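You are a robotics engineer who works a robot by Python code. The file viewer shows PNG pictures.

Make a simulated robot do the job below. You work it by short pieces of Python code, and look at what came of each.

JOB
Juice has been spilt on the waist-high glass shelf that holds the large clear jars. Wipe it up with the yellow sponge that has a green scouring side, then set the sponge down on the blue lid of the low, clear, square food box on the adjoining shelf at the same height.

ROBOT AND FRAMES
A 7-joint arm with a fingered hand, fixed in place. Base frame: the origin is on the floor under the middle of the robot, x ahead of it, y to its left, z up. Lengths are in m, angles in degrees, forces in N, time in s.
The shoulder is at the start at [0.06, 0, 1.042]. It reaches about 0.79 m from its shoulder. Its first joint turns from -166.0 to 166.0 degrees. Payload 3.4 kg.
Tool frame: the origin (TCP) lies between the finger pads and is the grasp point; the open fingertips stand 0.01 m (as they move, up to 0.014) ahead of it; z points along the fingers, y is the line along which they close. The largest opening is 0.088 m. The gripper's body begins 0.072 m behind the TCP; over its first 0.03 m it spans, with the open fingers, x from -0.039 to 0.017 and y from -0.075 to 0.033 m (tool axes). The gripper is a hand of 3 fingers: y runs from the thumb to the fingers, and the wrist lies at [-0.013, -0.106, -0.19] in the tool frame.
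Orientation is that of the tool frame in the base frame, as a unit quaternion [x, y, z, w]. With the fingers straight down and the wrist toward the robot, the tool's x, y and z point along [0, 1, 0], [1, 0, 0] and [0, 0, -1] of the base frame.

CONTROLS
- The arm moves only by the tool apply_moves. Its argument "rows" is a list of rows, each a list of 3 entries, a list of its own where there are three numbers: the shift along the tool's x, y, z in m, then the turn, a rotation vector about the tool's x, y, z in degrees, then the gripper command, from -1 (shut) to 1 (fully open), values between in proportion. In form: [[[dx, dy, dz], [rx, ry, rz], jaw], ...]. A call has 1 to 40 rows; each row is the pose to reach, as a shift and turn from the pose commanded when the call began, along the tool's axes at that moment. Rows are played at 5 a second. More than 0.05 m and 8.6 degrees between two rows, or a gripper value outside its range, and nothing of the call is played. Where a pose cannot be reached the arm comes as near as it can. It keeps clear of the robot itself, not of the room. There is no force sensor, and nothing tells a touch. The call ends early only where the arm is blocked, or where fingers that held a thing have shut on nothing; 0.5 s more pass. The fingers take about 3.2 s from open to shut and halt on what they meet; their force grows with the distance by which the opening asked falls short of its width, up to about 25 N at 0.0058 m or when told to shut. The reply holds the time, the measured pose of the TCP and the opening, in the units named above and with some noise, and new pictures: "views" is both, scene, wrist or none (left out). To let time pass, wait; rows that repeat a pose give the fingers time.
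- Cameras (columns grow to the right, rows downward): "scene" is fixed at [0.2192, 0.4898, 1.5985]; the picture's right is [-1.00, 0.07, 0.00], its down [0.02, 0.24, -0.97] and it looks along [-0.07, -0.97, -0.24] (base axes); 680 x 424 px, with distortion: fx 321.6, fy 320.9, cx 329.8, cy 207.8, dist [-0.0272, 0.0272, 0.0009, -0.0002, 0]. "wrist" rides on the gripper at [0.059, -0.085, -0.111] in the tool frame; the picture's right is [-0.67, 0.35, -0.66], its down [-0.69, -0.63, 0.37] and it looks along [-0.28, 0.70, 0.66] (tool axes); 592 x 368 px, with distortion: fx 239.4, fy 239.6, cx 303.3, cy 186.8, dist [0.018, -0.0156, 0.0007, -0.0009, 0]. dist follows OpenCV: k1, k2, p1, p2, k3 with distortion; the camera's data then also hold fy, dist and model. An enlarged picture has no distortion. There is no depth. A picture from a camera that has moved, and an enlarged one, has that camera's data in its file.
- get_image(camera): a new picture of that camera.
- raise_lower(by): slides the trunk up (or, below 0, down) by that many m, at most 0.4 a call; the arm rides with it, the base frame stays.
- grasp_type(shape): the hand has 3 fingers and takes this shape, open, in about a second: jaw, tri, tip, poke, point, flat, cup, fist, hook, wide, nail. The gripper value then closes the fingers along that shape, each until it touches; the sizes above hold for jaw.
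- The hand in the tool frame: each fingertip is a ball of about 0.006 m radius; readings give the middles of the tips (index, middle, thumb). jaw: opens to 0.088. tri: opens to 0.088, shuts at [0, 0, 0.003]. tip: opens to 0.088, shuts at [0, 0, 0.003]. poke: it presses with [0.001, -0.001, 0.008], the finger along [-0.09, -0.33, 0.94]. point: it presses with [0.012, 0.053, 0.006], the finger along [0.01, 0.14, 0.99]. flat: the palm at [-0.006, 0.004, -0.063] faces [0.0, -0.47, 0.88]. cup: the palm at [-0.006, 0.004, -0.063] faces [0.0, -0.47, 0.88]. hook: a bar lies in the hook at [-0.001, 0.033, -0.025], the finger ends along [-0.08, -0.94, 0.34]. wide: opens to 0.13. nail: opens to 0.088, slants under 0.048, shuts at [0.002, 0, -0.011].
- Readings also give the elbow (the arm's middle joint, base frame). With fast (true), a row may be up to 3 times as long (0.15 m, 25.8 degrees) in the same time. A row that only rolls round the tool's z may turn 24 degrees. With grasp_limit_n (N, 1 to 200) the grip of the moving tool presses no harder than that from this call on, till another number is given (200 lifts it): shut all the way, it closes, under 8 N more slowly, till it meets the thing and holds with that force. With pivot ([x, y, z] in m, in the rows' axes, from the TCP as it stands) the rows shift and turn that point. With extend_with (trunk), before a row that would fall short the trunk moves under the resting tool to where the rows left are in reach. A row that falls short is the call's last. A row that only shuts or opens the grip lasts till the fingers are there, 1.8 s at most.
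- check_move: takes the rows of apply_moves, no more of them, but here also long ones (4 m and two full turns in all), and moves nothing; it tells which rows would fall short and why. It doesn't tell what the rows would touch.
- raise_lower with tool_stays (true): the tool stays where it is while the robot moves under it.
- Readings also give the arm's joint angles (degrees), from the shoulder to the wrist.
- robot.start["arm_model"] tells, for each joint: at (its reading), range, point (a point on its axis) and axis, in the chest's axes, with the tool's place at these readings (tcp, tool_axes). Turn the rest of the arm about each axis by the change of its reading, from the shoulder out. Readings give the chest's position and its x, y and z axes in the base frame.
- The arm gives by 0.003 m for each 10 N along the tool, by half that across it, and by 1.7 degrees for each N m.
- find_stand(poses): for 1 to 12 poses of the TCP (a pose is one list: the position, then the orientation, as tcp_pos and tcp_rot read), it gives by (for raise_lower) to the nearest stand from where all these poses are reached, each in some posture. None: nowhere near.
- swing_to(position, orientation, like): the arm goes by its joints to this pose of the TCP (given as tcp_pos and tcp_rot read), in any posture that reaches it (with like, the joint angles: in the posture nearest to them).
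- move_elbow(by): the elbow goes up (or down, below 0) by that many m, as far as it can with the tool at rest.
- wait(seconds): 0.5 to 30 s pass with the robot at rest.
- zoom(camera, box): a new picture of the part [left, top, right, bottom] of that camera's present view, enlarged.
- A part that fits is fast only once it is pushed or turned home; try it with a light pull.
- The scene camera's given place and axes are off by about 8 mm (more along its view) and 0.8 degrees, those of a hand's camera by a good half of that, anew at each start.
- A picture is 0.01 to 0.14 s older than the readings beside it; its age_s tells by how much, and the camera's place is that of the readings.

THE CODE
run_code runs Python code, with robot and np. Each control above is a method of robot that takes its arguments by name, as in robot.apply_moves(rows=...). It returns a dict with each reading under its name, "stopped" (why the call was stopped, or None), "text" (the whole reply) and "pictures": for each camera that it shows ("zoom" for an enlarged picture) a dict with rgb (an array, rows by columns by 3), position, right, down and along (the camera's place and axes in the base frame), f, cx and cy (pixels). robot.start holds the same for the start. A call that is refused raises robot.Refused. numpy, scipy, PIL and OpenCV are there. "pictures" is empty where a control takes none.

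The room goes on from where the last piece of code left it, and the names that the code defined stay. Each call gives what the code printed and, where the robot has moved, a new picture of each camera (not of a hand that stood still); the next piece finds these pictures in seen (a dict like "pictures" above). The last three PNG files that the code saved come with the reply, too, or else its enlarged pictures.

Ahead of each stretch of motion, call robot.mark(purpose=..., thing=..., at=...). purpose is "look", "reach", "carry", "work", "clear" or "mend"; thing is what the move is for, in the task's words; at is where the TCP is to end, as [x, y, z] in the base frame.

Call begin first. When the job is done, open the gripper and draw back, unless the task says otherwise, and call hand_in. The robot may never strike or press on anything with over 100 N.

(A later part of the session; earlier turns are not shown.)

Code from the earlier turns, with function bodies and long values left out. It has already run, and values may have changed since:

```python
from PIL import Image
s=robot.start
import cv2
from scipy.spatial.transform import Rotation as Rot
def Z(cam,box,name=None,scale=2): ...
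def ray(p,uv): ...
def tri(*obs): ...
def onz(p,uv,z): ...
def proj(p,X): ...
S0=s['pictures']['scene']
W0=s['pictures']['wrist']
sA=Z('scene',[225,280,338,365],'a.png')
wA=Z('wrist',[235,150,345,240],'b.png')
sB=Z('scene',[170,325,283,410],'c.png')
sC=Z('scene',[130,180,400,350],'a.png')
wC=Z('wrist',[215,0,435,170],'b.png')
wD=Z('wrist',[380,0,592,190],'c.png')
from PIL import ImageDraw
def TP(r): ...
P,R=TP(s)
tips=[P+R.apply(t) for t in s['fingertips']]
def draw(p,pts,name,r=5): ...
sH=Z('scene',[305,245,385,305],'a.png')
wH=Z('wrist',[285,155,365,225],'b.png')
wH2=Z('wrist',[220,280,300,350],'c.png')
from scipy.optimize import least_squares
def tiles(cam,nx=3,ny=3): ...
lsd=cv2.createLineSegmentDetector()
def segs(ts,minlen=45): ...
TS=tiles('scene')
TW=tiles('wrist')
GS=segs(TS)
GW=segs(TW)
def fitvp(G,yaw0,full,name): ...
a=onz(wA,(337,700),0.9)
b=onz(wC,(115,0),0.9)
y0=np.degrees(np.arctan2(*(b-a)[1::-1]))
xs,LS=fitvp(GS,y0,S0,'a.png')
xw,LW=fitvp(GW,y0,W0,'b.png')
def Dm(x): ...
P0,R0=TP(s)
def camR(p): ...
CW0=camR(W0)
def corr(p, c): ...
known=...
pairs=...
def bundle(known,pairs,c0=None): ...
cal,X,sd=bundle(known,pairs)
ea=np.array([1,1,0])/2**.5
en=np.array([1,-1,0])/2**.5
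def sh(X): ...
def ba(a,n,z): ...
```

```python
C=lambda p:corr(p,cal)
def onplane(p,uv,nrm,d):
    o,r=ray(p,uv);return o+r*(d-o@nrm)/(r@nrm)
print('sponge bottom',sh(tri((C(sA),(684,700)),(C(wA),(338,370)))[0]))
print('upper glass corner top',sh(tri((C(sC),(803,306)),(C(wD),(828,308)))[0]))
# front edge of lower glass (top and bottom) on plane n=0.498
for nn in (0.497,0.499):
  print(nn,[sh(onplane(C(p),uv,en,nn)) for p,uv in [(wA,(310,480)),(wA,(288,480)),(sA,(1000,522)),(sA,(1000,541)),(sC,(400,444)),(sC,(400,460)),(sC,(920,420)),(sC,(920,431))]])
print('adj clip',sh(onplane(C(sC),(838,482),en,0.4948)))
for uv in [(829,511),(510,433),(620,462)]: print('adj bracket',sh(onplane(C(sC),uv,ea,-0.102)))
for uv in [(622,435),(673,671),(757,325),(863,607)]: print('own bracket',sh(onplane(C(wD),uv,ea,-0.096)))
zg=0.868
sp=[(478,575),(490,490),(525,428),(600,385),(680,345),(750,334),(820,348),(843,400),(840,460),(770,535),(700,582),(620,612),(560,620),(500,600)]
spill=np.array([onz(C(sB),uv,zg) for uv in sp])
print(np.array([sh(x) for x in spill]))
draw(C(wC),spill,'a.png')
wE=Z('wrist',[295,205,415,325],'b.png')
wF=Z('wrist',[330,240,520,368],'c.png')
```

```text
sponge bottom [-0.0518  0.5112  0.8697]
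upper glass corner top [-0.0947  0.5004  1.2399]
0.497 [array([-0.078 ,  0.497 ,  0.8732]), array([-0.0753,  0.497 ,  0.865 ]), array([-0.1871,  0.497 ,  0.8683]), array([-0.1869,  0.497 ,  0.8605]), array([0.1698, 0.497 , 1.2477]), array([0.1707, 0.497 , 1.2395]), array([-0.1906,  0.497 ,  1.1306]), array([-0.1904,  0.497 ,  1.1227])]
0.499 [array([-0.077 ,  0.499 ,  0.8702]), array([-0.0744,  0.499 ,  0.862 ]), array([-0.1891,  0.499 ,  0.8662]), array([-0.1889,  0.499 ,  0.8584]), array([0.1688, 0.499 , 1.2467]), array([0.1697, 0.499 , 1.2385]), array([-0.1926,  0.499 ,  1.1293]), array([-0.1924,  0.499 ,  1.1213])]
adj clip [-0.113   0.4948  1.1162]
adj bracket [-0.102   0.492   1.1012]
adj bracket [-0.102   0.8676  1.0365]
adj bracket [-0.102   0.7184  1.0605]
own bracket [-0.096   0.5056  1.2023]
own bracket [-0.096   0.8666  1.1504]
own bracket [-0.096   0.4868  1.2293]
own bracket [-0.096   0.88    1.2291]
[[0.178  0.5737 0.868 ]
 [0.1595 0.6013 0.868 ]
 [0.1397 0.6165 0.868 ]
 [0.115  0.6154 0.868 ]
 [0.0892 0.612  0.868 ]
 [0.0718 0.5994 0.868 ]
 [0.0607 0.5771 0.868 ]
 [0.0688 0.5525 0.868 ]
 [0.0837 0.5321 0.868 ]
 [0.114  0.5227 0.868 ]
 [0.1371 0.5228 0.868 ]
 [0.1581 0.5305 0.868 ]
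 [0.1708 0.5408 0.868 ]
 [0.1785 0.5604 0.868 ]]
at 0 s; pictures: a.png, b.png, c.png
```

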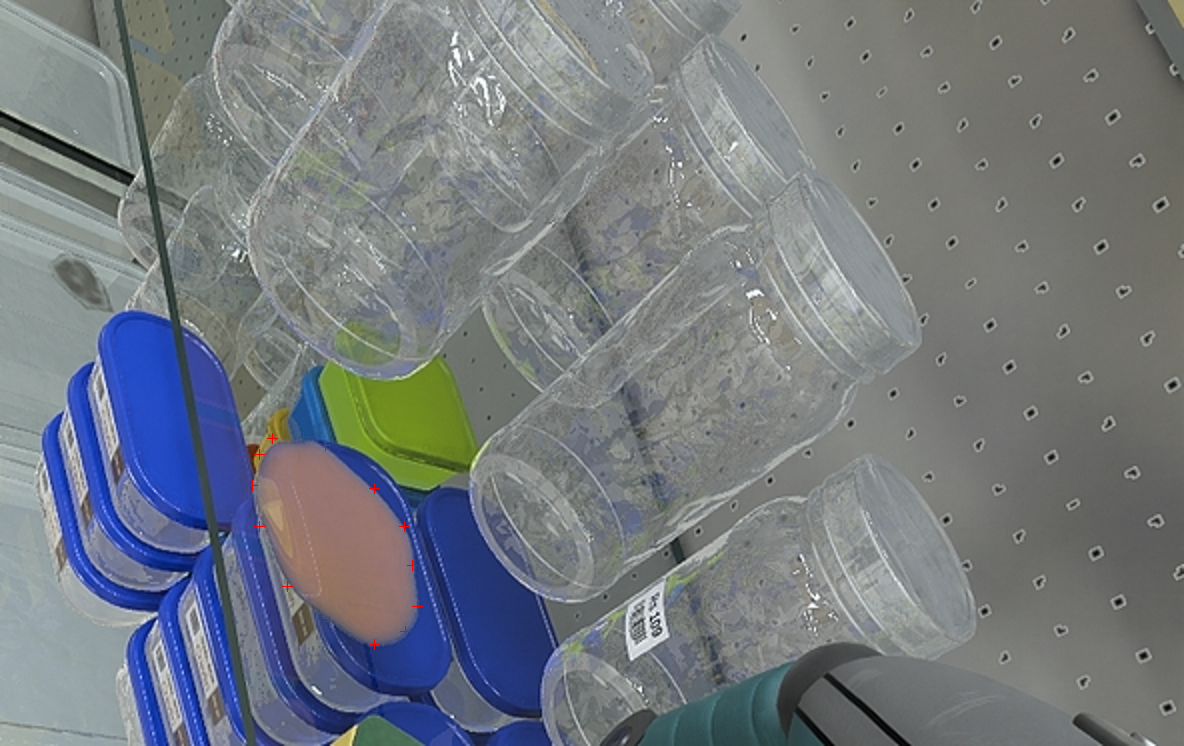

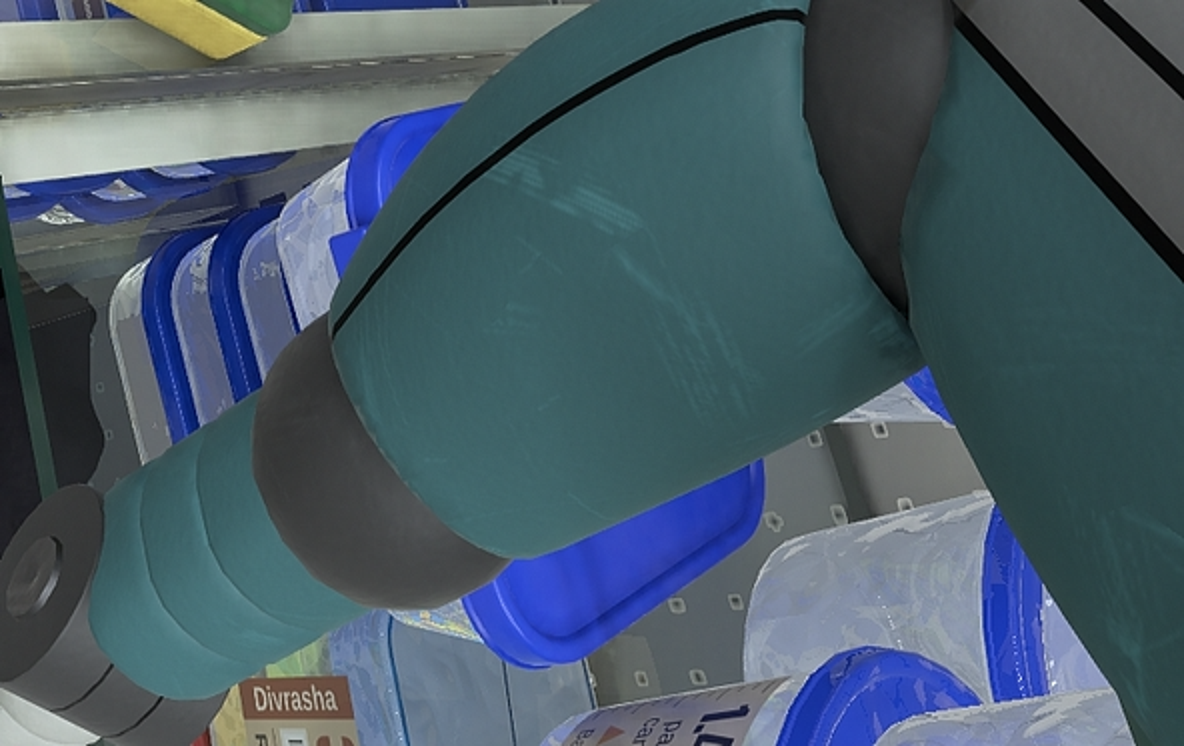

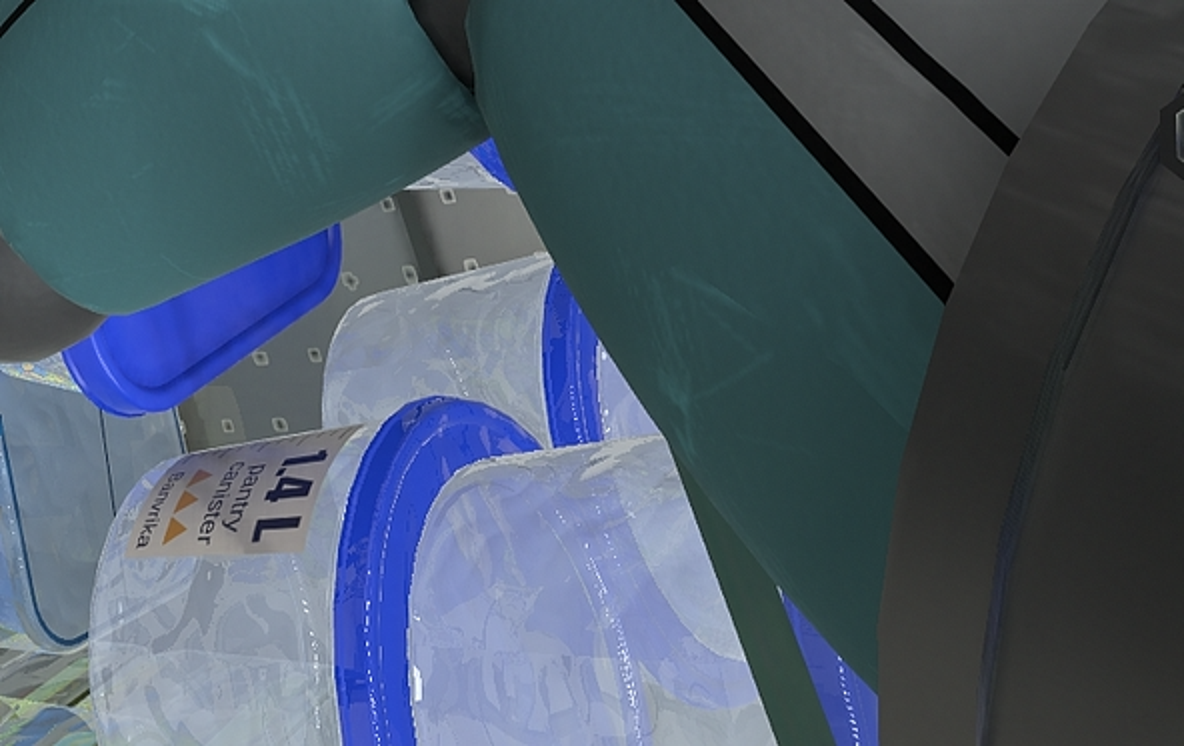

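```python
zg=0.869
lidpx=[(480,222),(500,198),(690,92),(740,80),(785,95),(935,155),(962,183),(945,215),(770,322),(715,340),(665,330),(495,250)]
pts=[]
for zl in (0.925,):
    lid=[onz(C(sA),uv,zl) for uv in lidpx];pts+=lid
    print(np.array([sh(x) for x in lid]))
draw(C(wE),pts,'a.png')
print('tab',tri((C(sA),(776,333)),(C(wE),(335,237))),sh(tri((C(sA),(776,333)),(C(wE),(335,237)))[0]))
def circ(p,uvs,z):
    Q=np.array([sh(onz(C(p),uv,z))[:2] for uv in uvs])
    r=least_squares(lambda x:np.linalg.norm(Q-x[:2],axis=1)-x[2],np.r_[Q.mean(0)+[0,0.02],0.05]);return r.x
print('jar1',circ(sB,[(465,100),(500,160),(600,182),(700,160),(770,105),(797,50)],zg+0.005))
print('jar2',circ(sB,[(240,423),(330,395),(410,340),(450,280),(130,395),(85,340)],zg+0.005))
print('jar2w',circ(wC,[(471,480),(480,535),(520,585),(570,602),(490,440)],zg+0.005))
print('jar3w',circ(wC,[(248,230),(262,295),(310,350),(380,379),(420,368)],zg+0.005))
print('canister front',circ(sA,[(980,222),(1060,212),(1120,185),(1148,150)],zg+0.003))
print('canister back',circ(sA,[(315,225),(350,260),(420,273),(470,270)],zg+0.003))
print('sponge',[sh(onz(C(sA),uv,0.899)) for uv in [(440,505),(627,460),(686,625),(490,678)]])
sD=Z('scene',[0,250,260,424],'b.png')
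sE=Z('scene',[300,195,480,424],'c.png')
```

```text
[[-0.1315  0.7202  0.925 ]
 [-0.1471  0.7282  0.925 ]
 [-0.249   0.7342  0.925 ]
 [-0.2691  0.7259  0.925 ]
 [-0.2731  0.7026  0.925 ]
 [-0.2806  0.6221  0.925 ]
 [-0.2728  0.5993  0.925 ]
 [-0.2522  0.588   0.925 ]
 [-0.1599  0.5859  0.925 ]
 [-0.1394  0.5925  0.925 ]
 [-0.1316  0.611   0.925 ]
 [-0.1233  0.7002  0.925 ]]
tab (array([ 0.2958, -0.5186,  0.9208]), [0.0053, 0.0053]) [-0.1575  0.5759  0.9208]
jar1 [0.0312 0.7356 0.0559]
jar2 [0.1662 0.7224 0.054 ]
jar2w [0.1668 0.7222 0.0564]
jar3w [0.2871 0.6017 0.0584]
canister front [-0.3707  0.6782  0.0682]
canister back [-0.1889  0.817   0.0592]
sponge [array([-0.0374,  0.6208,  0.899 ]), array([-0.0961,  0.5914,  0.899 ]), array([-0.0527,  0.5089,  0.899 ]), array([0.0049, 0.5369, 0.899 ])]
at 0 s; pictures: a.png, b.png, c.png
```

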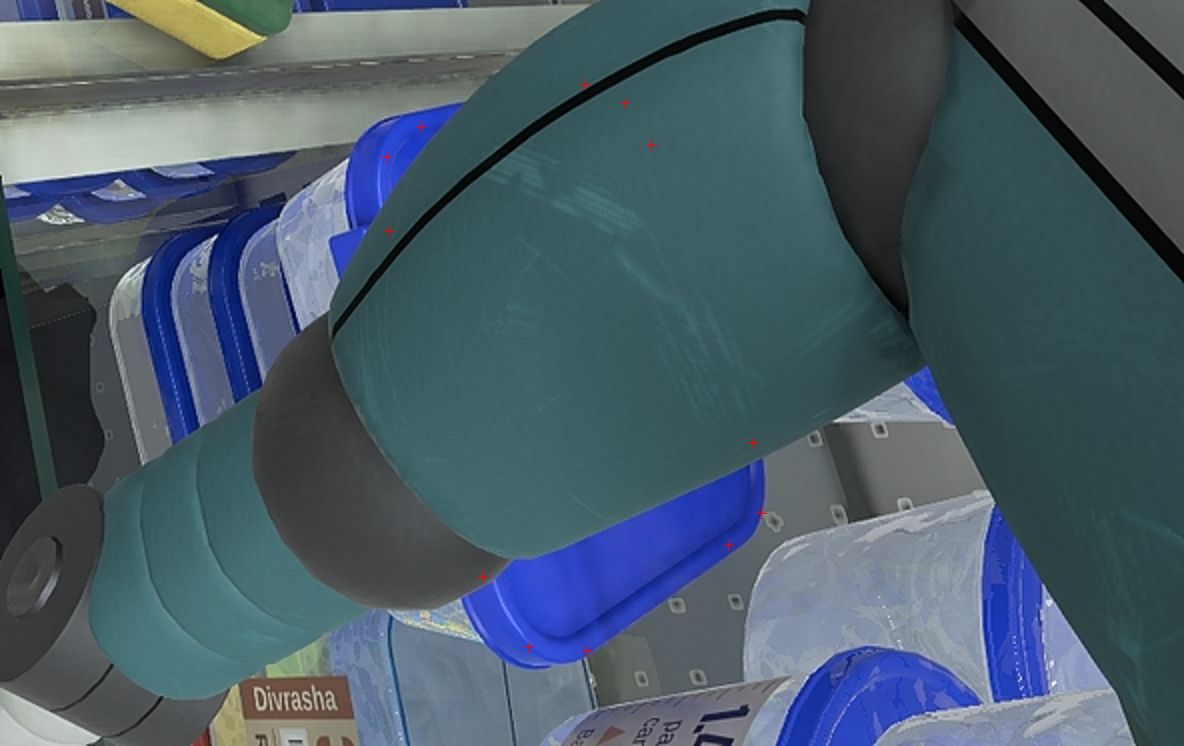

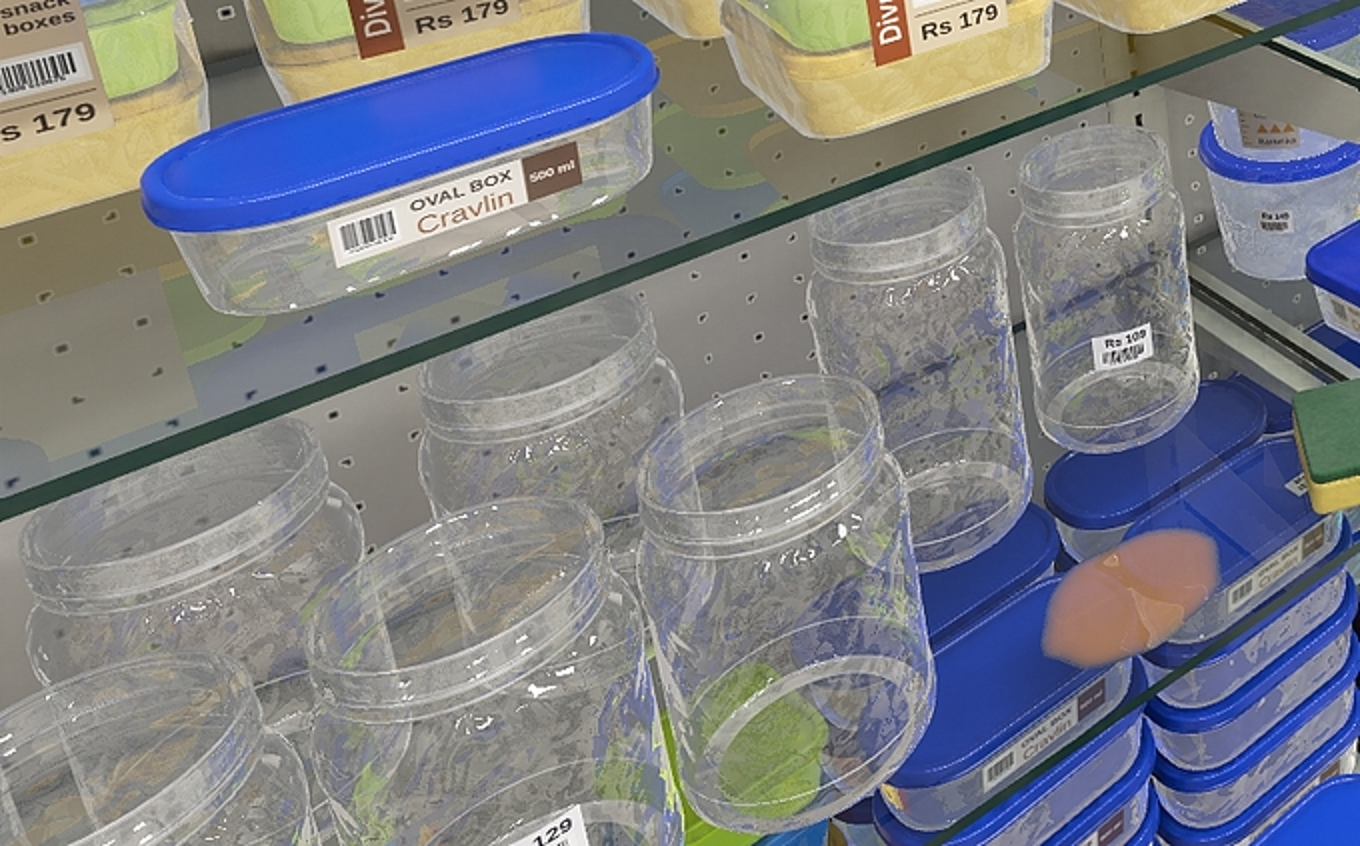

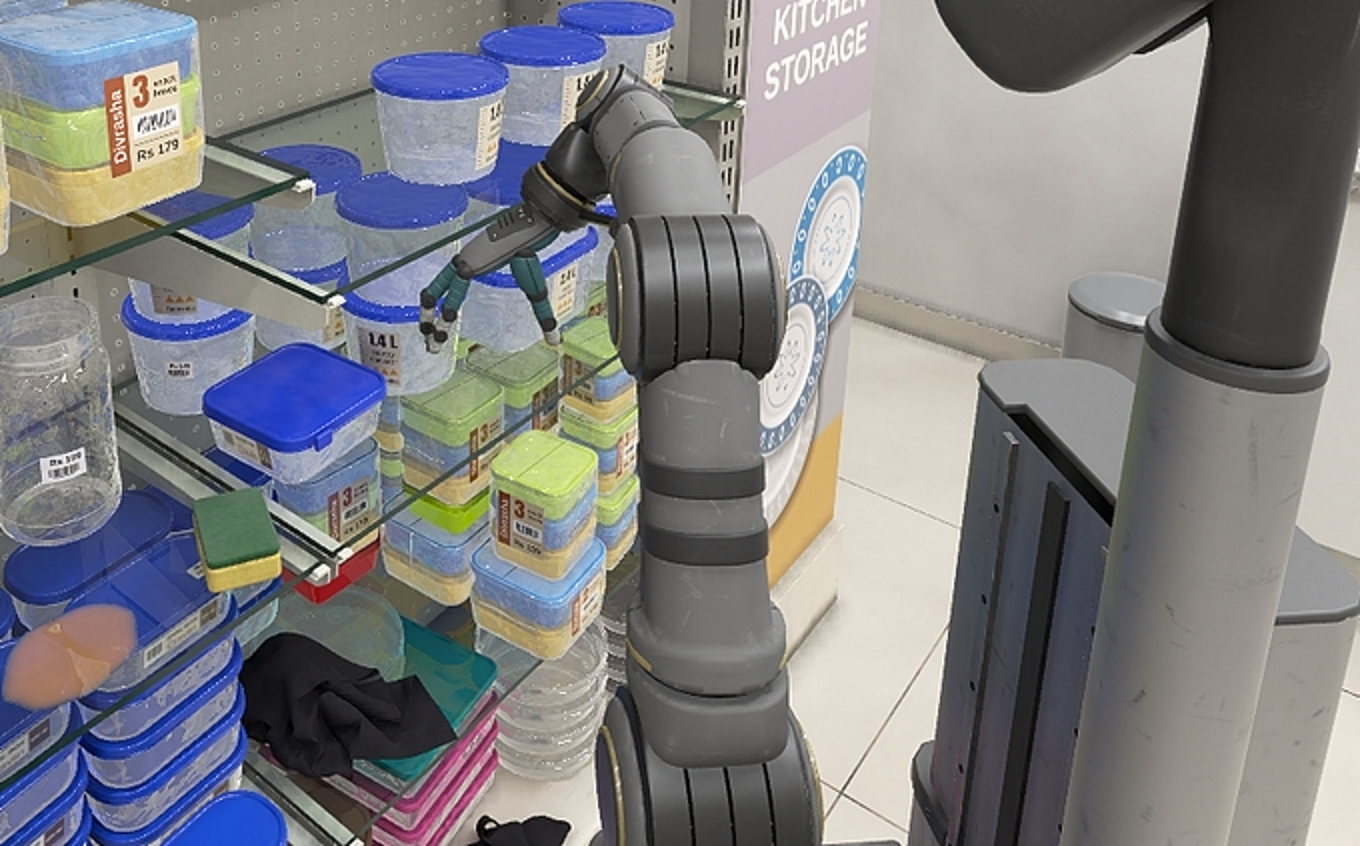

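```python
am=s['arm_model']
def fk(q,chest=None):
    chest=np.array(s['chest position']) if chest is None else np.array(chest)
    pts=np.array(am['point']);ax=np.array(am['axis'])
    M=Rot.identity();t=np.zeros(3);J=[];A=[]
    for i in range(7):
        p=M.apply(pts[i])+t;a=M.apply(ax[i]/np.linalg.norm(ax[i]));J.append(p+chest);A.append(a)
        r=Rot.from_rotvec(a*np.radians(q[i]-am['at'][i]))
        M=r*M;t=r.apply(t-p)+p
    return M.apply(am['tcp'])+t+chest,M*Rot.from_matrix(np.array(am['tool_axes']).T),np.array(J),np.array(A)
p,r,J,A=fk(s['joint angles']);print(p,r.as_quat(),J)
sW=Z('scene',[335,205,415,270],'a.png')
c=C(sW)
im=Image.open('a.png');d=ImageDraw.Draw(im)
for X,rad in [(J[5],0.04),(J[6],0.04),(P0+R0.apply([0.059,-0.085,-0.111]),0.02)]:
    u,v=proj(c,X);rr=rad*c['f']*2/((X-c['position'])@c['along']);d.ellipse([u-rr,v-rr,u+rr,v+rr],outline='red');d.ellipse([u-2,v-2,u+2,v+2],outline='red')
im.save('a.png')
def ori(yaw,th):
    # yaw: sponge long axis turned from inward normal toward -a ; th: lean of the fingers into the shelf
    y=np.radians(yaw);t=np.radians(th)
    L=-np.sin(y)*ea+np.cos(y)*en;S=np.cos(y)*ea+np.sin(y)*en
    z=np.cos(t)*np.array([0,0,-1.])+np.sin(t)*L
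    return Rot.from_matrix(np.array([np.cross(S,z),S,z]).T)
def rows_from(Pc,Rc,poses):
    return [[Rc.inv().apply(p-Pc).tolist(),(Rc.inv()*r).as_rotvec(degrees=True).tolist(),float(j)] for p,r,j in poses]
th=55
way=[(ba(-0.03,0.50,0.96),ori(27,th),1),(ba(-0.045,0.5645,0.887),ori(27,th),1),(ba(0.03,0.56,0.89),ori(0,th),1),(ba(0.155,0.555,0.887),ori(0,th),1),(ba(0.155,0.585,0.887),ori(0,th),1),(ba(0.03,0.585,0.887),ori(0,th),1),(ba(-0.06,0.57,0.96),ori(15,th),1),(ba(-0.2,0.65,0.955),ori(30,th),1)]
print(robot.check_move(rows=rows_from(P0,R0,way))['text'])
def ik(p,r,q0,w=0.02):
    lo,hi=np.array(am['range']).T
    def f(q):
        a,b,_,_=fk(q);return np.r_[(a-p)*1000,(b.inv()*r).as_rotvec(degrees=True)*3,(q-q0)*w]
    return least_squares(f,np.clip(q0,lo+.1,hi-.1),bounds=(lo,hi)).x
from scipy.spatial.transform import Slerp
q=np.array(s['joint angles']);pp,rr=P0,R0
for p,r,j in way:
    sl=Slerp([0,1],Rot.concatenate([rr,r]))
    for t in np.linspace(0,1,8)[1:]: q=ik(pp+(p-pp)*t,sl(t),q)
    pp,rr=p,r;J=fk(q)[2]
    print(q.round(0),'elbow',sh(J[3]),'wrist',sh(J[5]),'cam',sh(p+r.apply([0.059,-0.085,-0.111])))
print(sh(P0))
```

```text
[ 0.139  -0.3792  1.1049] [ 0.7069  0.7073 -0.0013  0.0003] [[ 0.0604  0.0001  0.8899]
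 [ 0.0606  0.0001  1.0434]
 [ 0.0607 -0.0138  1.1202]
 [ 0.0584 -0.08    1.2935]
 [ 0.0506 -0.1822  1.3171]
 [ 0.0334 -0.3915  1.2948]
 [ 0.0753 -0.3916  1.2388]]
every row is in reach
fingertips at the last pose, as now bent (base frame): [[0.365, -0.587, 0.95], [0.368, -0.596, 0.961], [0.27, -0.615, 0.955]]
[ 142.   56.   88.  132.   46.  -14. -172.] elbow [-0.1766  0.0521  1.1872] wrist [-0.0572  0.32    1.0794] cam [-0.0491  0.3502  0.9753]
[ 125.   71.   74.  116.   32.  -16. -172.] elbow [-0.1964  0.1206  1.1186] wrist [-0.0722  0.3844  1.0063] cam [-0.0641  0.4147  0.9023]
[ 116.   62.   66.  109.   29.   15. -172.] elbow [-0.1696  0.1509  1.1534] wrist [-0.0759  0.4119  1.0093] cam [-0.055   0.4352  0.9053]
[ 103.   68.   71.  115.   31.   -7. -171.] elbow [-0.148   0.1996  1.1322] wrist [0.0491 0.4069 1.0063] cam [0.07   0.4302 0.9023]
[  97.   66.   68.  107.   32.   -3. -170.] elbow [-0.1309  0.2166  1.1357] wrist [0.0491 0.4369 1.0063] cam [0.07   0.4602 0.9023]
[ 110.   63.   62.  102.   30.   17. -171.] elbow [-0.1598  0.1719  1.1491] wrist [-0.0759  0.4369  1.0063] cam [-0.055   0.4602  0.9023]
[ 123.   49.   68.  107.   36.   15. -163.] elbow [-0.1509  0.1148  1.2053] wrist [-0.124   0.3995  1.0793] cam [-0.1098  0.4275  0.9753]
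[ 104.   56.   46.   73.   32.   22. -150.] elbow [-0.141   0.1812  1.1698] wrist [-0.2177  0.4688  1.0743] cam [-0.2112  0.4994  0.9703]
[-0.1702  0.3661  1.1034]
at 0 s; pictures: scene, wrist, a.png
```

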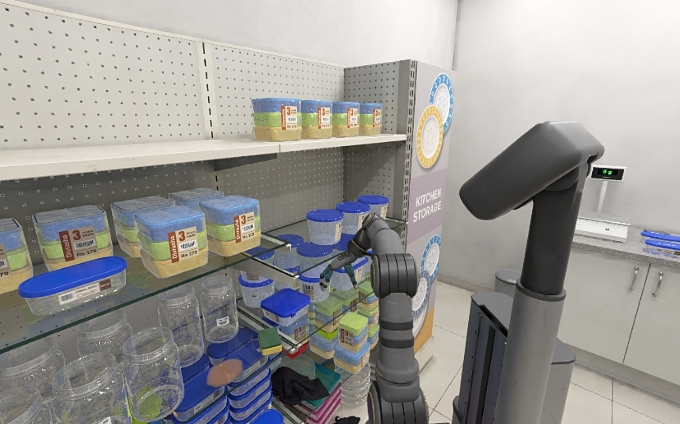

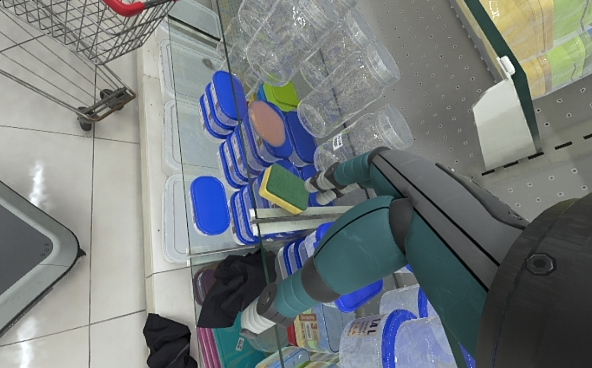

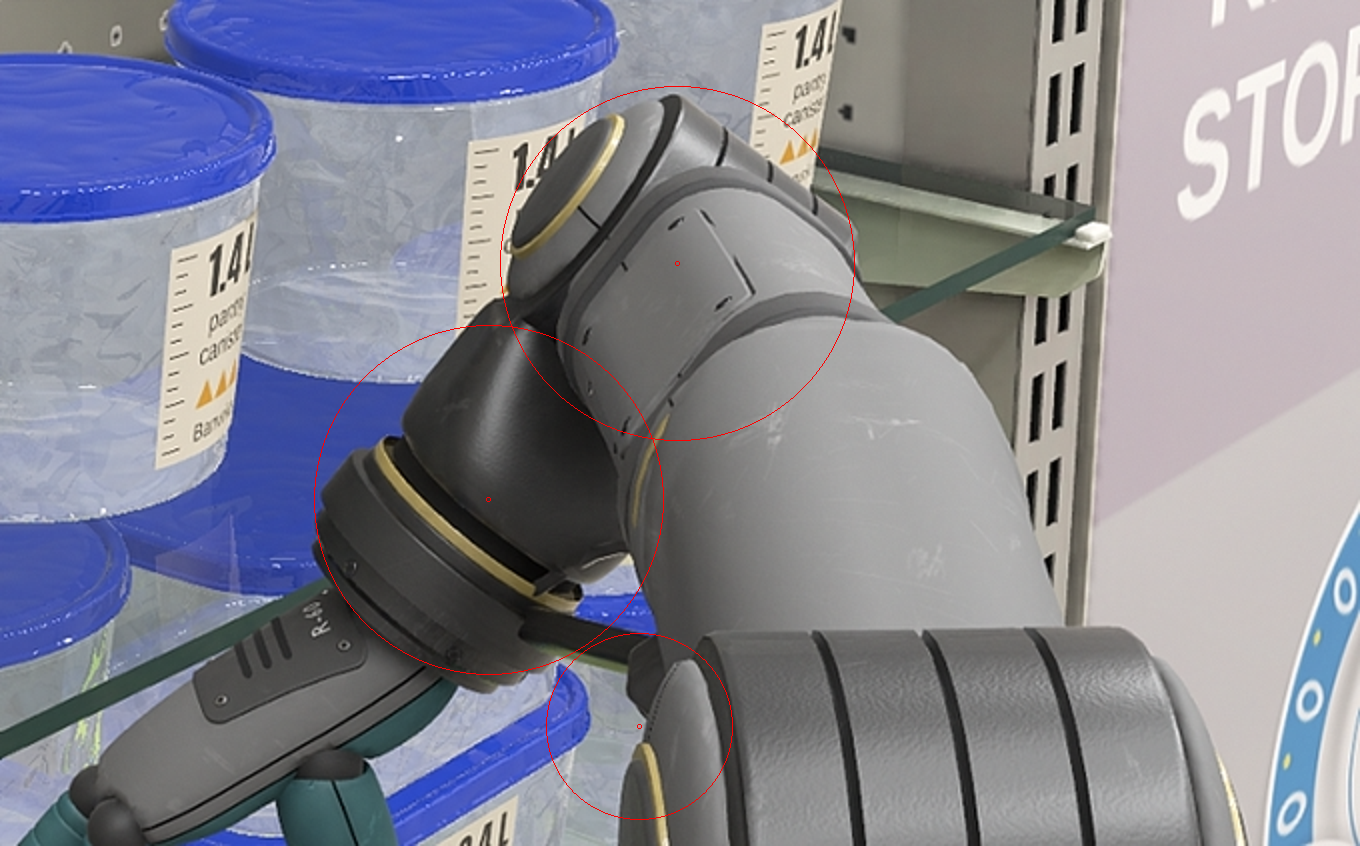

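```python
print({k:v for k,v in robot.check_move(rows=rows_from(P0,R0,way[:2])).items() if k!='pictures'})
lo,hi=np.array(am['range']).T
def ik3(p,r,q0,q3):
    def f(x):
        q=np.insert(x,2,q3);a,b,_,_=fk(q);return np.r_[(a-p)*1000,(b.inv()*r).as_rotvec(degrees=True)*3]
    o=least_squares(f,np.delete(q0,2));return np.insert(o.x,2,q3),o.cost
for th in (55,):
  for nm,p,r in [('grasp',ba(-0.045,0.5645,0.887),ori(27,th)),('wipe0',ba(0.155,0.57,0.887),ori(0,th)),('wipe0b',ba(0.04,0.57,0.887),ori(0,th)),('lid',ba(-0.2,0.645,0.945),ori(35,th))]:
    print(nm)
    for q3 in (-40,-20,0,20,40,60):
        q,c=ik3(p,r,np.array([60+q3,20,q3,110,-50,-35,-100.]),q3);print('  ',q.round(0),round(c,3),sh(fk(q)[2][3]))
```

```text
{'stopped': None, 'text': 'every row is in reach\nfingertips at the last pose, as now bent (base frame): [[0.413, -0.415, 0.881], [0.417, -0.423, 0.892], [0.319, -0.447, 0.886]]', 'every row is in reach': '', 'fingertips at the last pose, as now bent (base frame)': [[0.413, -0.415, 0.881], [0.417, -0.423, 0.892], [0.319, -0.447, 0.886]]}
grasp
   [ 28.  39. -40. 116. -50. -53. -22.] 0.0 [0.0762 0.2245 1.23  ]
   [ 45.  33. -20. 116. -52. -45. -30.] 0.0 [0.03   0.2105 1.245 ]
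   [ 64.  31.   0. 116. -53. -38. -38.] 0.0 [-0.0091  0.1978  1.2489]
   [ 82.  33.  20. 116. -53. -32. -47.] 0.0 [-0.0479  0.1843  1.2451]
   [ 99.  39.  40. 116. -49. -24. -60.] 0.0 [-0.0931  0.1675  1.2302]
   [ 116.   53.   60.  116.  -24.  -14. -100.] 0.0 [-0.1522  0.143   1.1878]
wipe0
   [  9.  42. -40. 111. -56. -58. -19.] 0.0 [0.1374 0.2121 1.2204]
   [ 26.  35. -20. 111. -61. -49. -26.] 0.0 [0.0884 0.2145 1.2367]
   [ 44.  34.   0. 111. -65. -41. -31.] 0.0 [0.0459 0.2156 1.241 ]
   [ 62.  35.  20. 111. -67. -33. -37.] 0.0 [0.0034 0.2159 1.2368]
   [ 79.  42.  40. 111. -69. -23. -46.] 0.0 [-0.0458  0.2151  1.2206]
   [ 94.  56.  60. 111. -58.  -9. -71.] 0.0 [-0.1074  0.2118  1.1767]
wipe0b
   [ 27.  44. -40. 107. -68. -69. -19.] 0.0 [0.0831 0.24   1.2121]
   [ 44.  38. -20. 107. -76. -59. -23.] 0.0 [0.0352 0.2279 1.2294]
   [ 61.  36.   0. 107. -83. -50. -25.] 0.0 [-0.0067  0.2163  1.2341]
   [ 78.  38.  20. 107. -90. -41. -26.] 0.0 [-0.0484  0.2039  1.2295]
   [  95.   44.   40.  107. -102.  -30.  -24.] 0.0 [-0.0954  0.1887  1.2123]
   [ 110.   58.   60.  107. -132.  -17.   -6.] 0.0 [-0.1514  0.1683  1.1677]
lid
   [ 49.  52. -40.  78. -69. -50.   8.] 0.0 [0.0049 0.2613 1.1839]
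   [ 62.  46. -20.  78. -79. -41.   5.] 0.0 [-0.0287  0.2409  1.2001]
   [ 75.  45.   0.  78. -90. -33.   3.] 0.0 [-0.0612  0.2218  1.2048]
   [  89.   46.   20.   78. -104.  -25.    5.] 0.0 [-0.0939  0.203   1.2001]
   [ 101.   52.   40.   78. -127.  -16.   17.] 0.0 [-0.1282  0.1838  1.1841]
   [ 111.   62.   60.   78. -186.  -12.   61.] 0.0 [-0.1632  0.1651  1.1507]
at 0 s; pictures: scene, wrist
```

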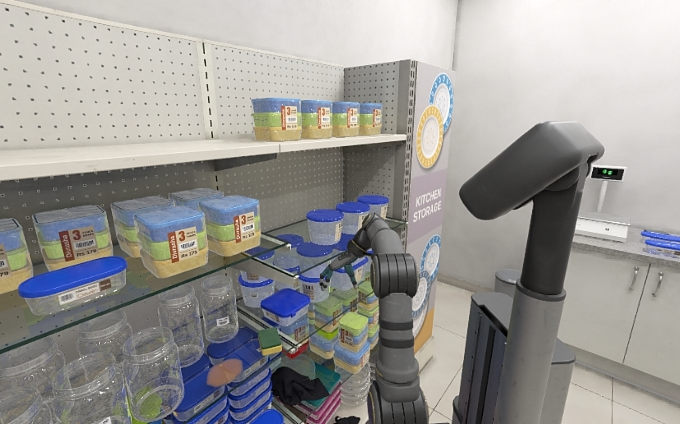

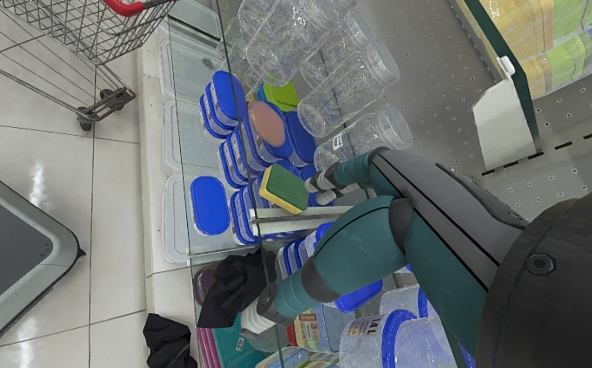

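```python
th=55
def hand_spheres(p,r,w=0.088):
    h=w/2+0.006
    T=[([0.005,h,0.002],.007),([-0.009,h,0.003],.007),([0,-h,0.001],.008),([0.01,h-0.005,-0.03],.01),([-0.014,h+0.008,-0.03],.01),([-0.003,0.022,-0.063],.022),([-0.01,-0.02,-0.088],.028),([0.005,-0.035,-0.06],.014),([-0.013,-0.055,-0.122],.042),([-0.013,-0.08,-0.155],.035),([-0.013,-0.106,-0.19],.042),([0.059,-0.09,-0.116],.022)]
    return [(p+r.apply(t),rad) for t,rad in T]
def boxd(x,l,h): return np.linalg.norm(np.maximum(np.maximum(np.array(l)-x,x-np.array(h)),0))
def cyld(x,a,n,r,z0,z1): return np.hypot(max(np.hypot(x[0]-a,x[1]-n)-r,0),max(z0-x[2],x[2]-z1,0))
def clear(sp):
    out={}
    for X,rad in sp:
        x=sh(X)
        ds={'glass':boxd(x,[-1,.49,.83],[1,.9,.869]),'adjUp':boxd(x,[-1,.495,1.12],[-.1,.9,1.131]),'brk':boxd(x,[-.125,.488,1.10-0.175*max(x[1]-.47,0)],[-.098,.9,1.125]),'ownUp':boxd(x,[-.1,.49,1.2],[1,.9,1.25]),
            'jar1':cyld(x,.031,.7356,.06,.869,1.1),'jar2':cyld(x,.166,.722,.06,.869,1.12),'jar3':cyld(x,.287,.602,.061,.869,1.1),'box':boxd(x,[-.282,.578,.869],[-.122,.737,.926]),'can':cyld(x,-.37,.678,.08,.869,1.1)}
        for k,v in ds.items(): out[k]=min(out.get(k,9),round(float(v-rad),3))
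    return out
def show(c,lim=0.06): return {k:v for k,v in c.items() if v<lim}
q0=np.array(s['joint angles'])
for pre in [ba(-0.045,0.50,0.965),ba(-0.04,0.52,0.95)]:
  r=ori(27.3,th)
  for q3 in (-15,0,15):
    q1,c=ik3(pre,r,np.array([60+q3,20,q3,120,-50,-35,-40.]),q3);print(q1.round(1),c)
    allsp=[]
    for t in np.linspace(0,1,11):
        p,rr,J,A=fk(q0+(q1-q0)*t);allsp+=hand_spheres(p,rr)
        if q3==0: print('   ',sh(p),show(clear(hand_spheres(p,rr)),0.08))
    print(show(clear(allsp),0.08))
```

```text
[ 52.8   8.3 -15.  131.1 -66.7 -37.9 -23.3] 1.1184355721472003e-21
{'adjUp': 0.057, 'brk': 0.039, 'box': 0.062}
[ 67.4   8.    0.  131.1 -66.9 -36.3 -24.4] 7.852000822589344e-21
    [-0.1699  0.3664  1.1049] {'adjUp': 0.068, 'brk': 0.063}
    [-0.1973  0.3651  1.0648] {'adjUp': 0.07, 'brk': 0.071}
    [-0.2256  0.3637  1.0349] {}
    [-0.2514  0.3672  1.0156] {}
    [-0.2705  0.3793  1.0056] {}
    [-0.2778  0.401   1.0017] {'adjUp': 0.077}
    [-0.2688  0.4306  1.0002] {'adjUp': 0.066}
    [-0.2401  0.4631  0.9973] {'adjUp': 0.059, 'brk': 0.059}
    [-0.191   0.491   0.9906] {'adjUp': 0.06, 'brk': 0.041, 'box': 0.062}
    [-0.124   0.5058  0.9794] {'adjUp': 0.068, 'brk': 0.049, 'box': 0.061}
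    [-0.045  0.5    0.965] {'brk': 0.077}
{'adjUp': 0.059, 'brk': 0.041, 'box': 0.061}
[ 82.    8.3  15.  131.1 -67.1 -34.6 -25.6] 4.120719643132982e-20
{'adjUp': 0.061, 'brk': 0.043, 'box': 0.061}
[ 50.9  13.9 -15.  127.4 -61.9 -38.3 -26. ] 1.0370949728043341e-24
{'glass': 0.069, 'adjUp': 0.049, 'brk': 0.034, 'box': 0.04}
[ 65.2  13.4   0.  127.4 -62.1 -35.7 -28.3] 2.4024989378877954e-24
    [-0.1699  0.3664  1.1049] {'adjUp': 0.068, 'brk': 0.063}
    [-0.1962  0.3684  1.0635] {'adjUp': 0.068, 'brk': 0.068}
    [-0.223   0.3703  1.0316] {'adjUp': 0.077}
    [-0.2473  0.3766  1.0098] {}
    [-0.2649  0.3909  0.9968] {'adjUp': 0.077}
    [-0.2712  0.4142  0.9899] {'adjUp': 0.066}
    [-0.2617  0.4449  0.9859] {'adjUp': 0.056, 'brk': 0.066}
    [-0.2331  0.4781  0.9813] {'adjUp': 0.051, 'brk': 0.046, 'box': 0.062}
    [-0.1846  0.5069  0.9739] {'adjUp': 0.053, 'brk': 0.036, 'box': 0.039}
    [-0.1184  0.5233  0.963 ] {'glass': 0.076, 'adjUp': 0.063, 'brk': 0.044, 'box': 0.047}
    [-0.04  0.52  0.95] {'glass': 0.069, 'brk': 0.073}
{'glass': 0.069, 'adjUp': 0.051, 'brk': 0.036, 'box': 0.039}
[ 79.5  13.9  15.  127.4 -62.1 -33.1 -30.7] 1.5824922764256698e-25
{'glass': 0.069, 'adjUp': 0.054, 'brk': 0.038, 'box': 0.038}
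at 0 s; pictures: none, as the robot has not moved
```

```python
Rg=ori(27.3,th);G=ba(-0.045,0.5645,0.887)
pre=G-0.125*Rg.apply([0,0,1])
q1,c=ik3(pre,Rg,np.array([60,20,0,120,-50,-35,-40.]),-3)
allsp=[]
for t in np.linspace(0,1,21):
    p,rr,J,A=fk(q0+(q1-q0)*t);allsp+=hand_spheres(p,rr)
cl=clear(allsp);print(sh(pre),q1.round(1),show(cl,0.1))
if min(cl.values())>0.045:
    robot.mark(purpose='reach',thing='yellow sponge with a green scouring side',at=G.tolist())
    r1=robot.swing_to(position=pre.tolist(),orientation=Rg.as_quat().tolist(),like=q1.tolist())
    print(r1['text'])
```

```text
[0.002  0.4735 0.9587] [ 57.    1.7  -3.  140.5 -54.  -33.8 -33.2] {'glass': 0.077, 'adjUp': 0.064, 'brk': 0.057, 'ownUp': 0.095, 'box': 0.068}
time: 2.9
tcp_pos: [0.3355, -0.3331, 0.9574]
tcp_rot: [0.521, 0.718, -0.274, 0.372]
width: 0.0878
shape: jaw
fingertips: [[0.0051, 0.0495, 0.0018], [-0.0092, 0.0506, 0.0031], [0.0008, -0.0499, 0.0008]]
joint angles: [61.8, 1.5, 2.0, 140.5, -54.0, -33.2, -33.4]
elbow: [0.0788, -0.036, 1.3016]
trunk travel left (down, up): [-0.515, 0.075]
chest position: [-0.0001, 0.0003, 1.0431]
chest axes: [[1.0, 0.0, 0.0007], [0.0, 1.0, -0.0002], [-0.0007, 0.0002, 1.0]]
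at 3 s; pictures: scene, wrist
```

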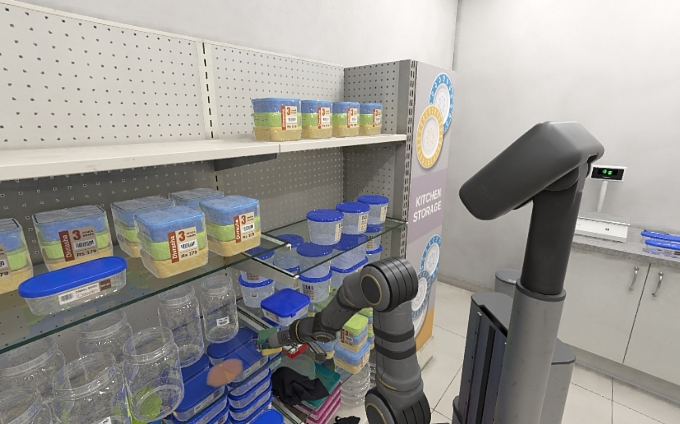

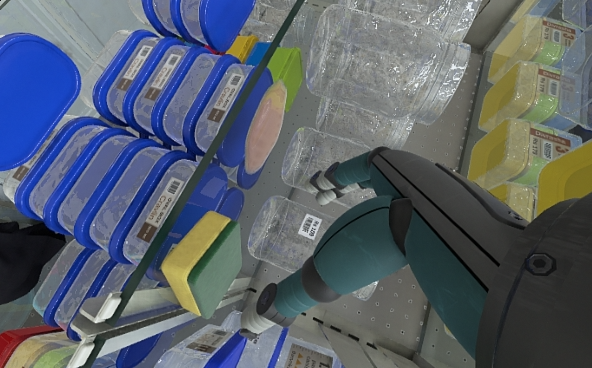

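```python
r1b=robot.get_image(camera='wrist');print(r1b['text'])
w1=Z('wrist',[60,195,290,368],'a.png')
s1=Z('scene',[245,290,365,375],'b.png')
top=[onz(C(sA),uv,0.899) for uv in [(440,505),(627,460),(686,625),(490,678)]]
bot=[t-[0,0,0.03] for t in top]
draw(C(w1),top+bot+[ba(-0.0839,0.4948,0.8625),ba(-0.114,0.4945,0.863)],'a.png')
P1,R1=TP(r1b if 'tcp_pos' in r1b else r1)
tips1=[P1+R1.apply(t) for t in r1['fingertips']]
draw(C(s1),tips1+[C(w1)['position']],'b.png')
w1s=Z('wrist',[200,60,340,190],'c.png')
spill=np.array([onz(C(sB),uv,zg) for uv in sp])
draw(C(w1s),spill,'c.png')
```

```text
taken
at 3 s; pictures: a.png, b.png, c.png
```

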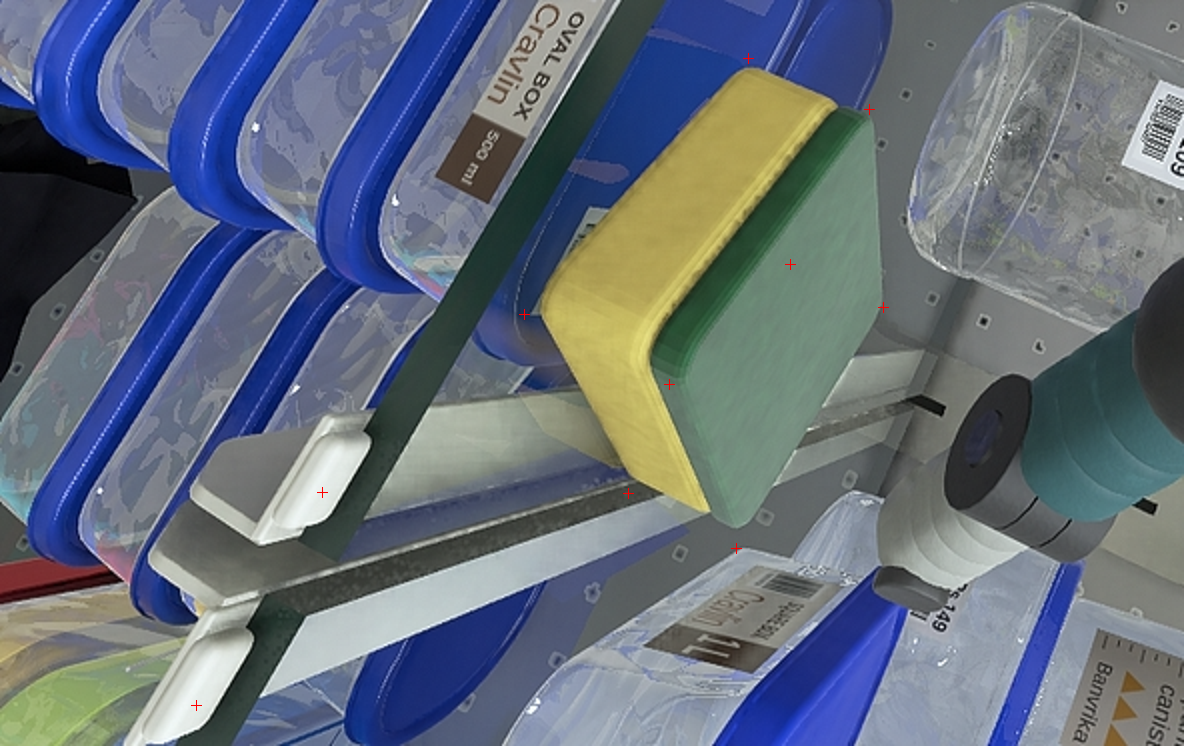

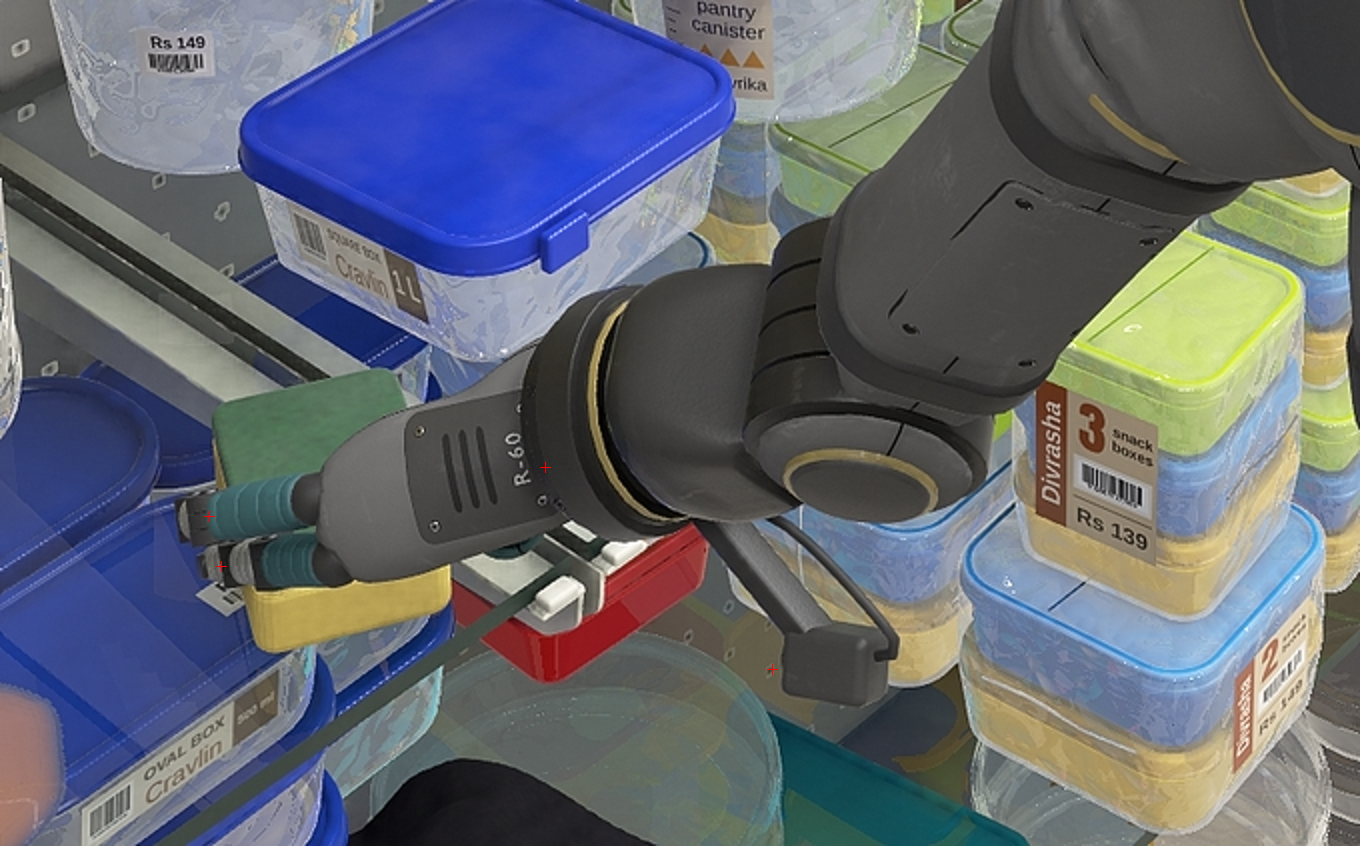

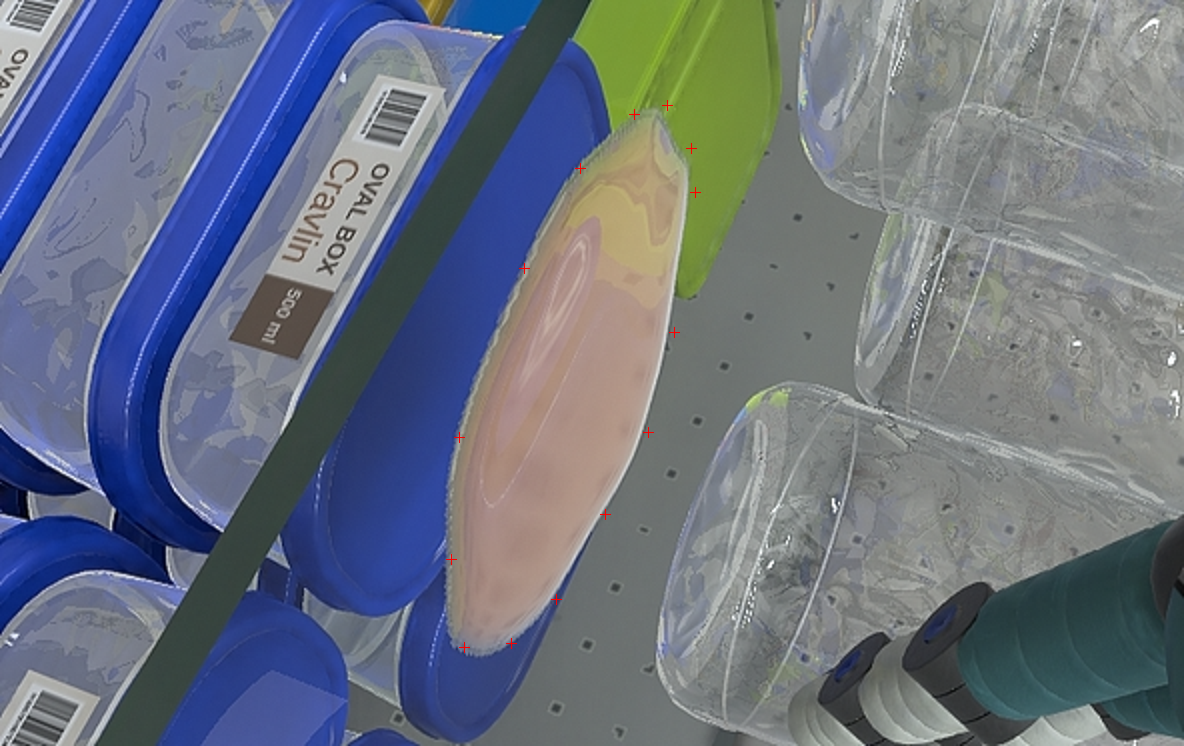

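```python
def intool(p,P,R):
    q=dict(p);q['position']=R.inv().apply(p['position']-P)
    for k in ('right','down','along'): q[k]=R.inv().apply(p[k])
    return q
T=lambda p:intool(C(p),P0,R0)
t1=intool(C(s1),P1,R1)
print('idx PIP disc',tri((T(sH),(440,500)),(T(wH),(655,148))))
print('idx DIP disc',tri((T(sH),(402,583)),(T(wH),(482,228))))
print('th IP disc',tri((T(sH),(820,535)),(T(wH2),(652,192))))
print('idx knuckle',tri((T(sH),(490,335)),(t1,(332,562))))
print('idx PIP',tri((T(sH),(433,490)),(t1,(258,565))))
print('mid PIP',tri((T(sH),(352,437)),(t1,(205,515))))
print('mid knuckle',tri((T(sH),(465,293)),(t1,(310,497))))
print('th MCP',tri((T(sH),(768,422)),(T(wE),(402,458))))
print('th base',tri((T(sH),(722,272)),(T(wE),(990,170))))
# sponge box fit from silhouette edge points (top face edges, bottom edges)
E=[(wA,[(500,120),(700,250)],'S+',1),(wA,[(440,340),(680,487)],'S-',1),(wA,[(746,380),(733,470)],'L+',1),(wA,[(370,392),(610,525)],'S-',0),(wA,[(380,185),(340,315)],'L-',0),
   (sA,[(470,497),(600,467)],'L+',1),(sA,[(635,487),(678,607)],'S-',1),(sA,[(520,748),(660,715)],'L-',0),(sA,[(452,600),(485,725)],'S+',0),
   (w1,[(875,150),(881,280)],'L+',1),(w1,[(865,335),(765,500)],'S-',1),(w1,[(570,255),(715,90)],'S+',0),(w1,[(555,345),(620,455)],'L-',0)]
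def f(x):
    a,n,yaw,l,w,zt,zb=x;y=np.radians(yaw);L=-np.sin(y)*ea+np.cos(y)*en;S=np.cos(y)*ea+np.sin(y)*en;r=[]
    for p,uvs,side,tp in E:
        sg=1 if side[1]=='+' else -1
        c=ba(a,n,zt if tp else zb)+(sg*w/2*S if side[0]=='S' else sg*l/2*L);d=L if side[0]=='S' else S
        for uv in uvs:
            o,v=ray(C(p),uv);m=np.cross(v,d);r.append((c-o)@m/np.linalg.norm(m))
    return np.array(r)*1000
o=least_squares(f,[-.045,.5645,27,.093,.064,.899,.869],x_scale='jac');spg=o.x;print(o.x,o.fun.round(1))
```

```text
idx PIP disc (array([ 0.0144,  0.0357, -0.0312]), [0.0002, 0.0002])
idx DIP disc (array([ 0.0124,  0.0437, -0.0108]), [0.0001, 0.0001])
th IP disc (array([ 0.0094, -0.0455, -0.0175]), [0.0007, 0.0007])
idx knuckle (array([ 0.0077,  0.0251, -0.0654]), [0.0006, 0.0006])
idx PIP (array([ 0.0057,  0.0393, -0.0285]), [0.0027, 0.0027])
mid PIP (array([-0.0113,  0.0541, -0.033 ]), [0.001, 0.001])
mid knuckle (array([-0.0104,  0.0288, -0.0665]), [0.0002, 0.0002])
th MCP (array([ 0.0023, -0.0347, -0.0415]), [0.0013, 0.0013])
th base (array([ 0.0054, -0.0244, -0.0804]), [0.003, 0.003])
[-0.047   0.5598 21.747   0.0753  0.0484  0.9049  0.8686] [  7.5   2.4  -2.7 -10.9  -5.9  -4.    0.6  -6.5   2.1   6.   -4.   -1.3  -4.8   1.6   1.3   5.3   7.7  14.   26.5   6.2  28.6  -0.9 -34.    4.   -4.4 -25.3]
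at 3 s; pictures: none, as the robot has not moved
```

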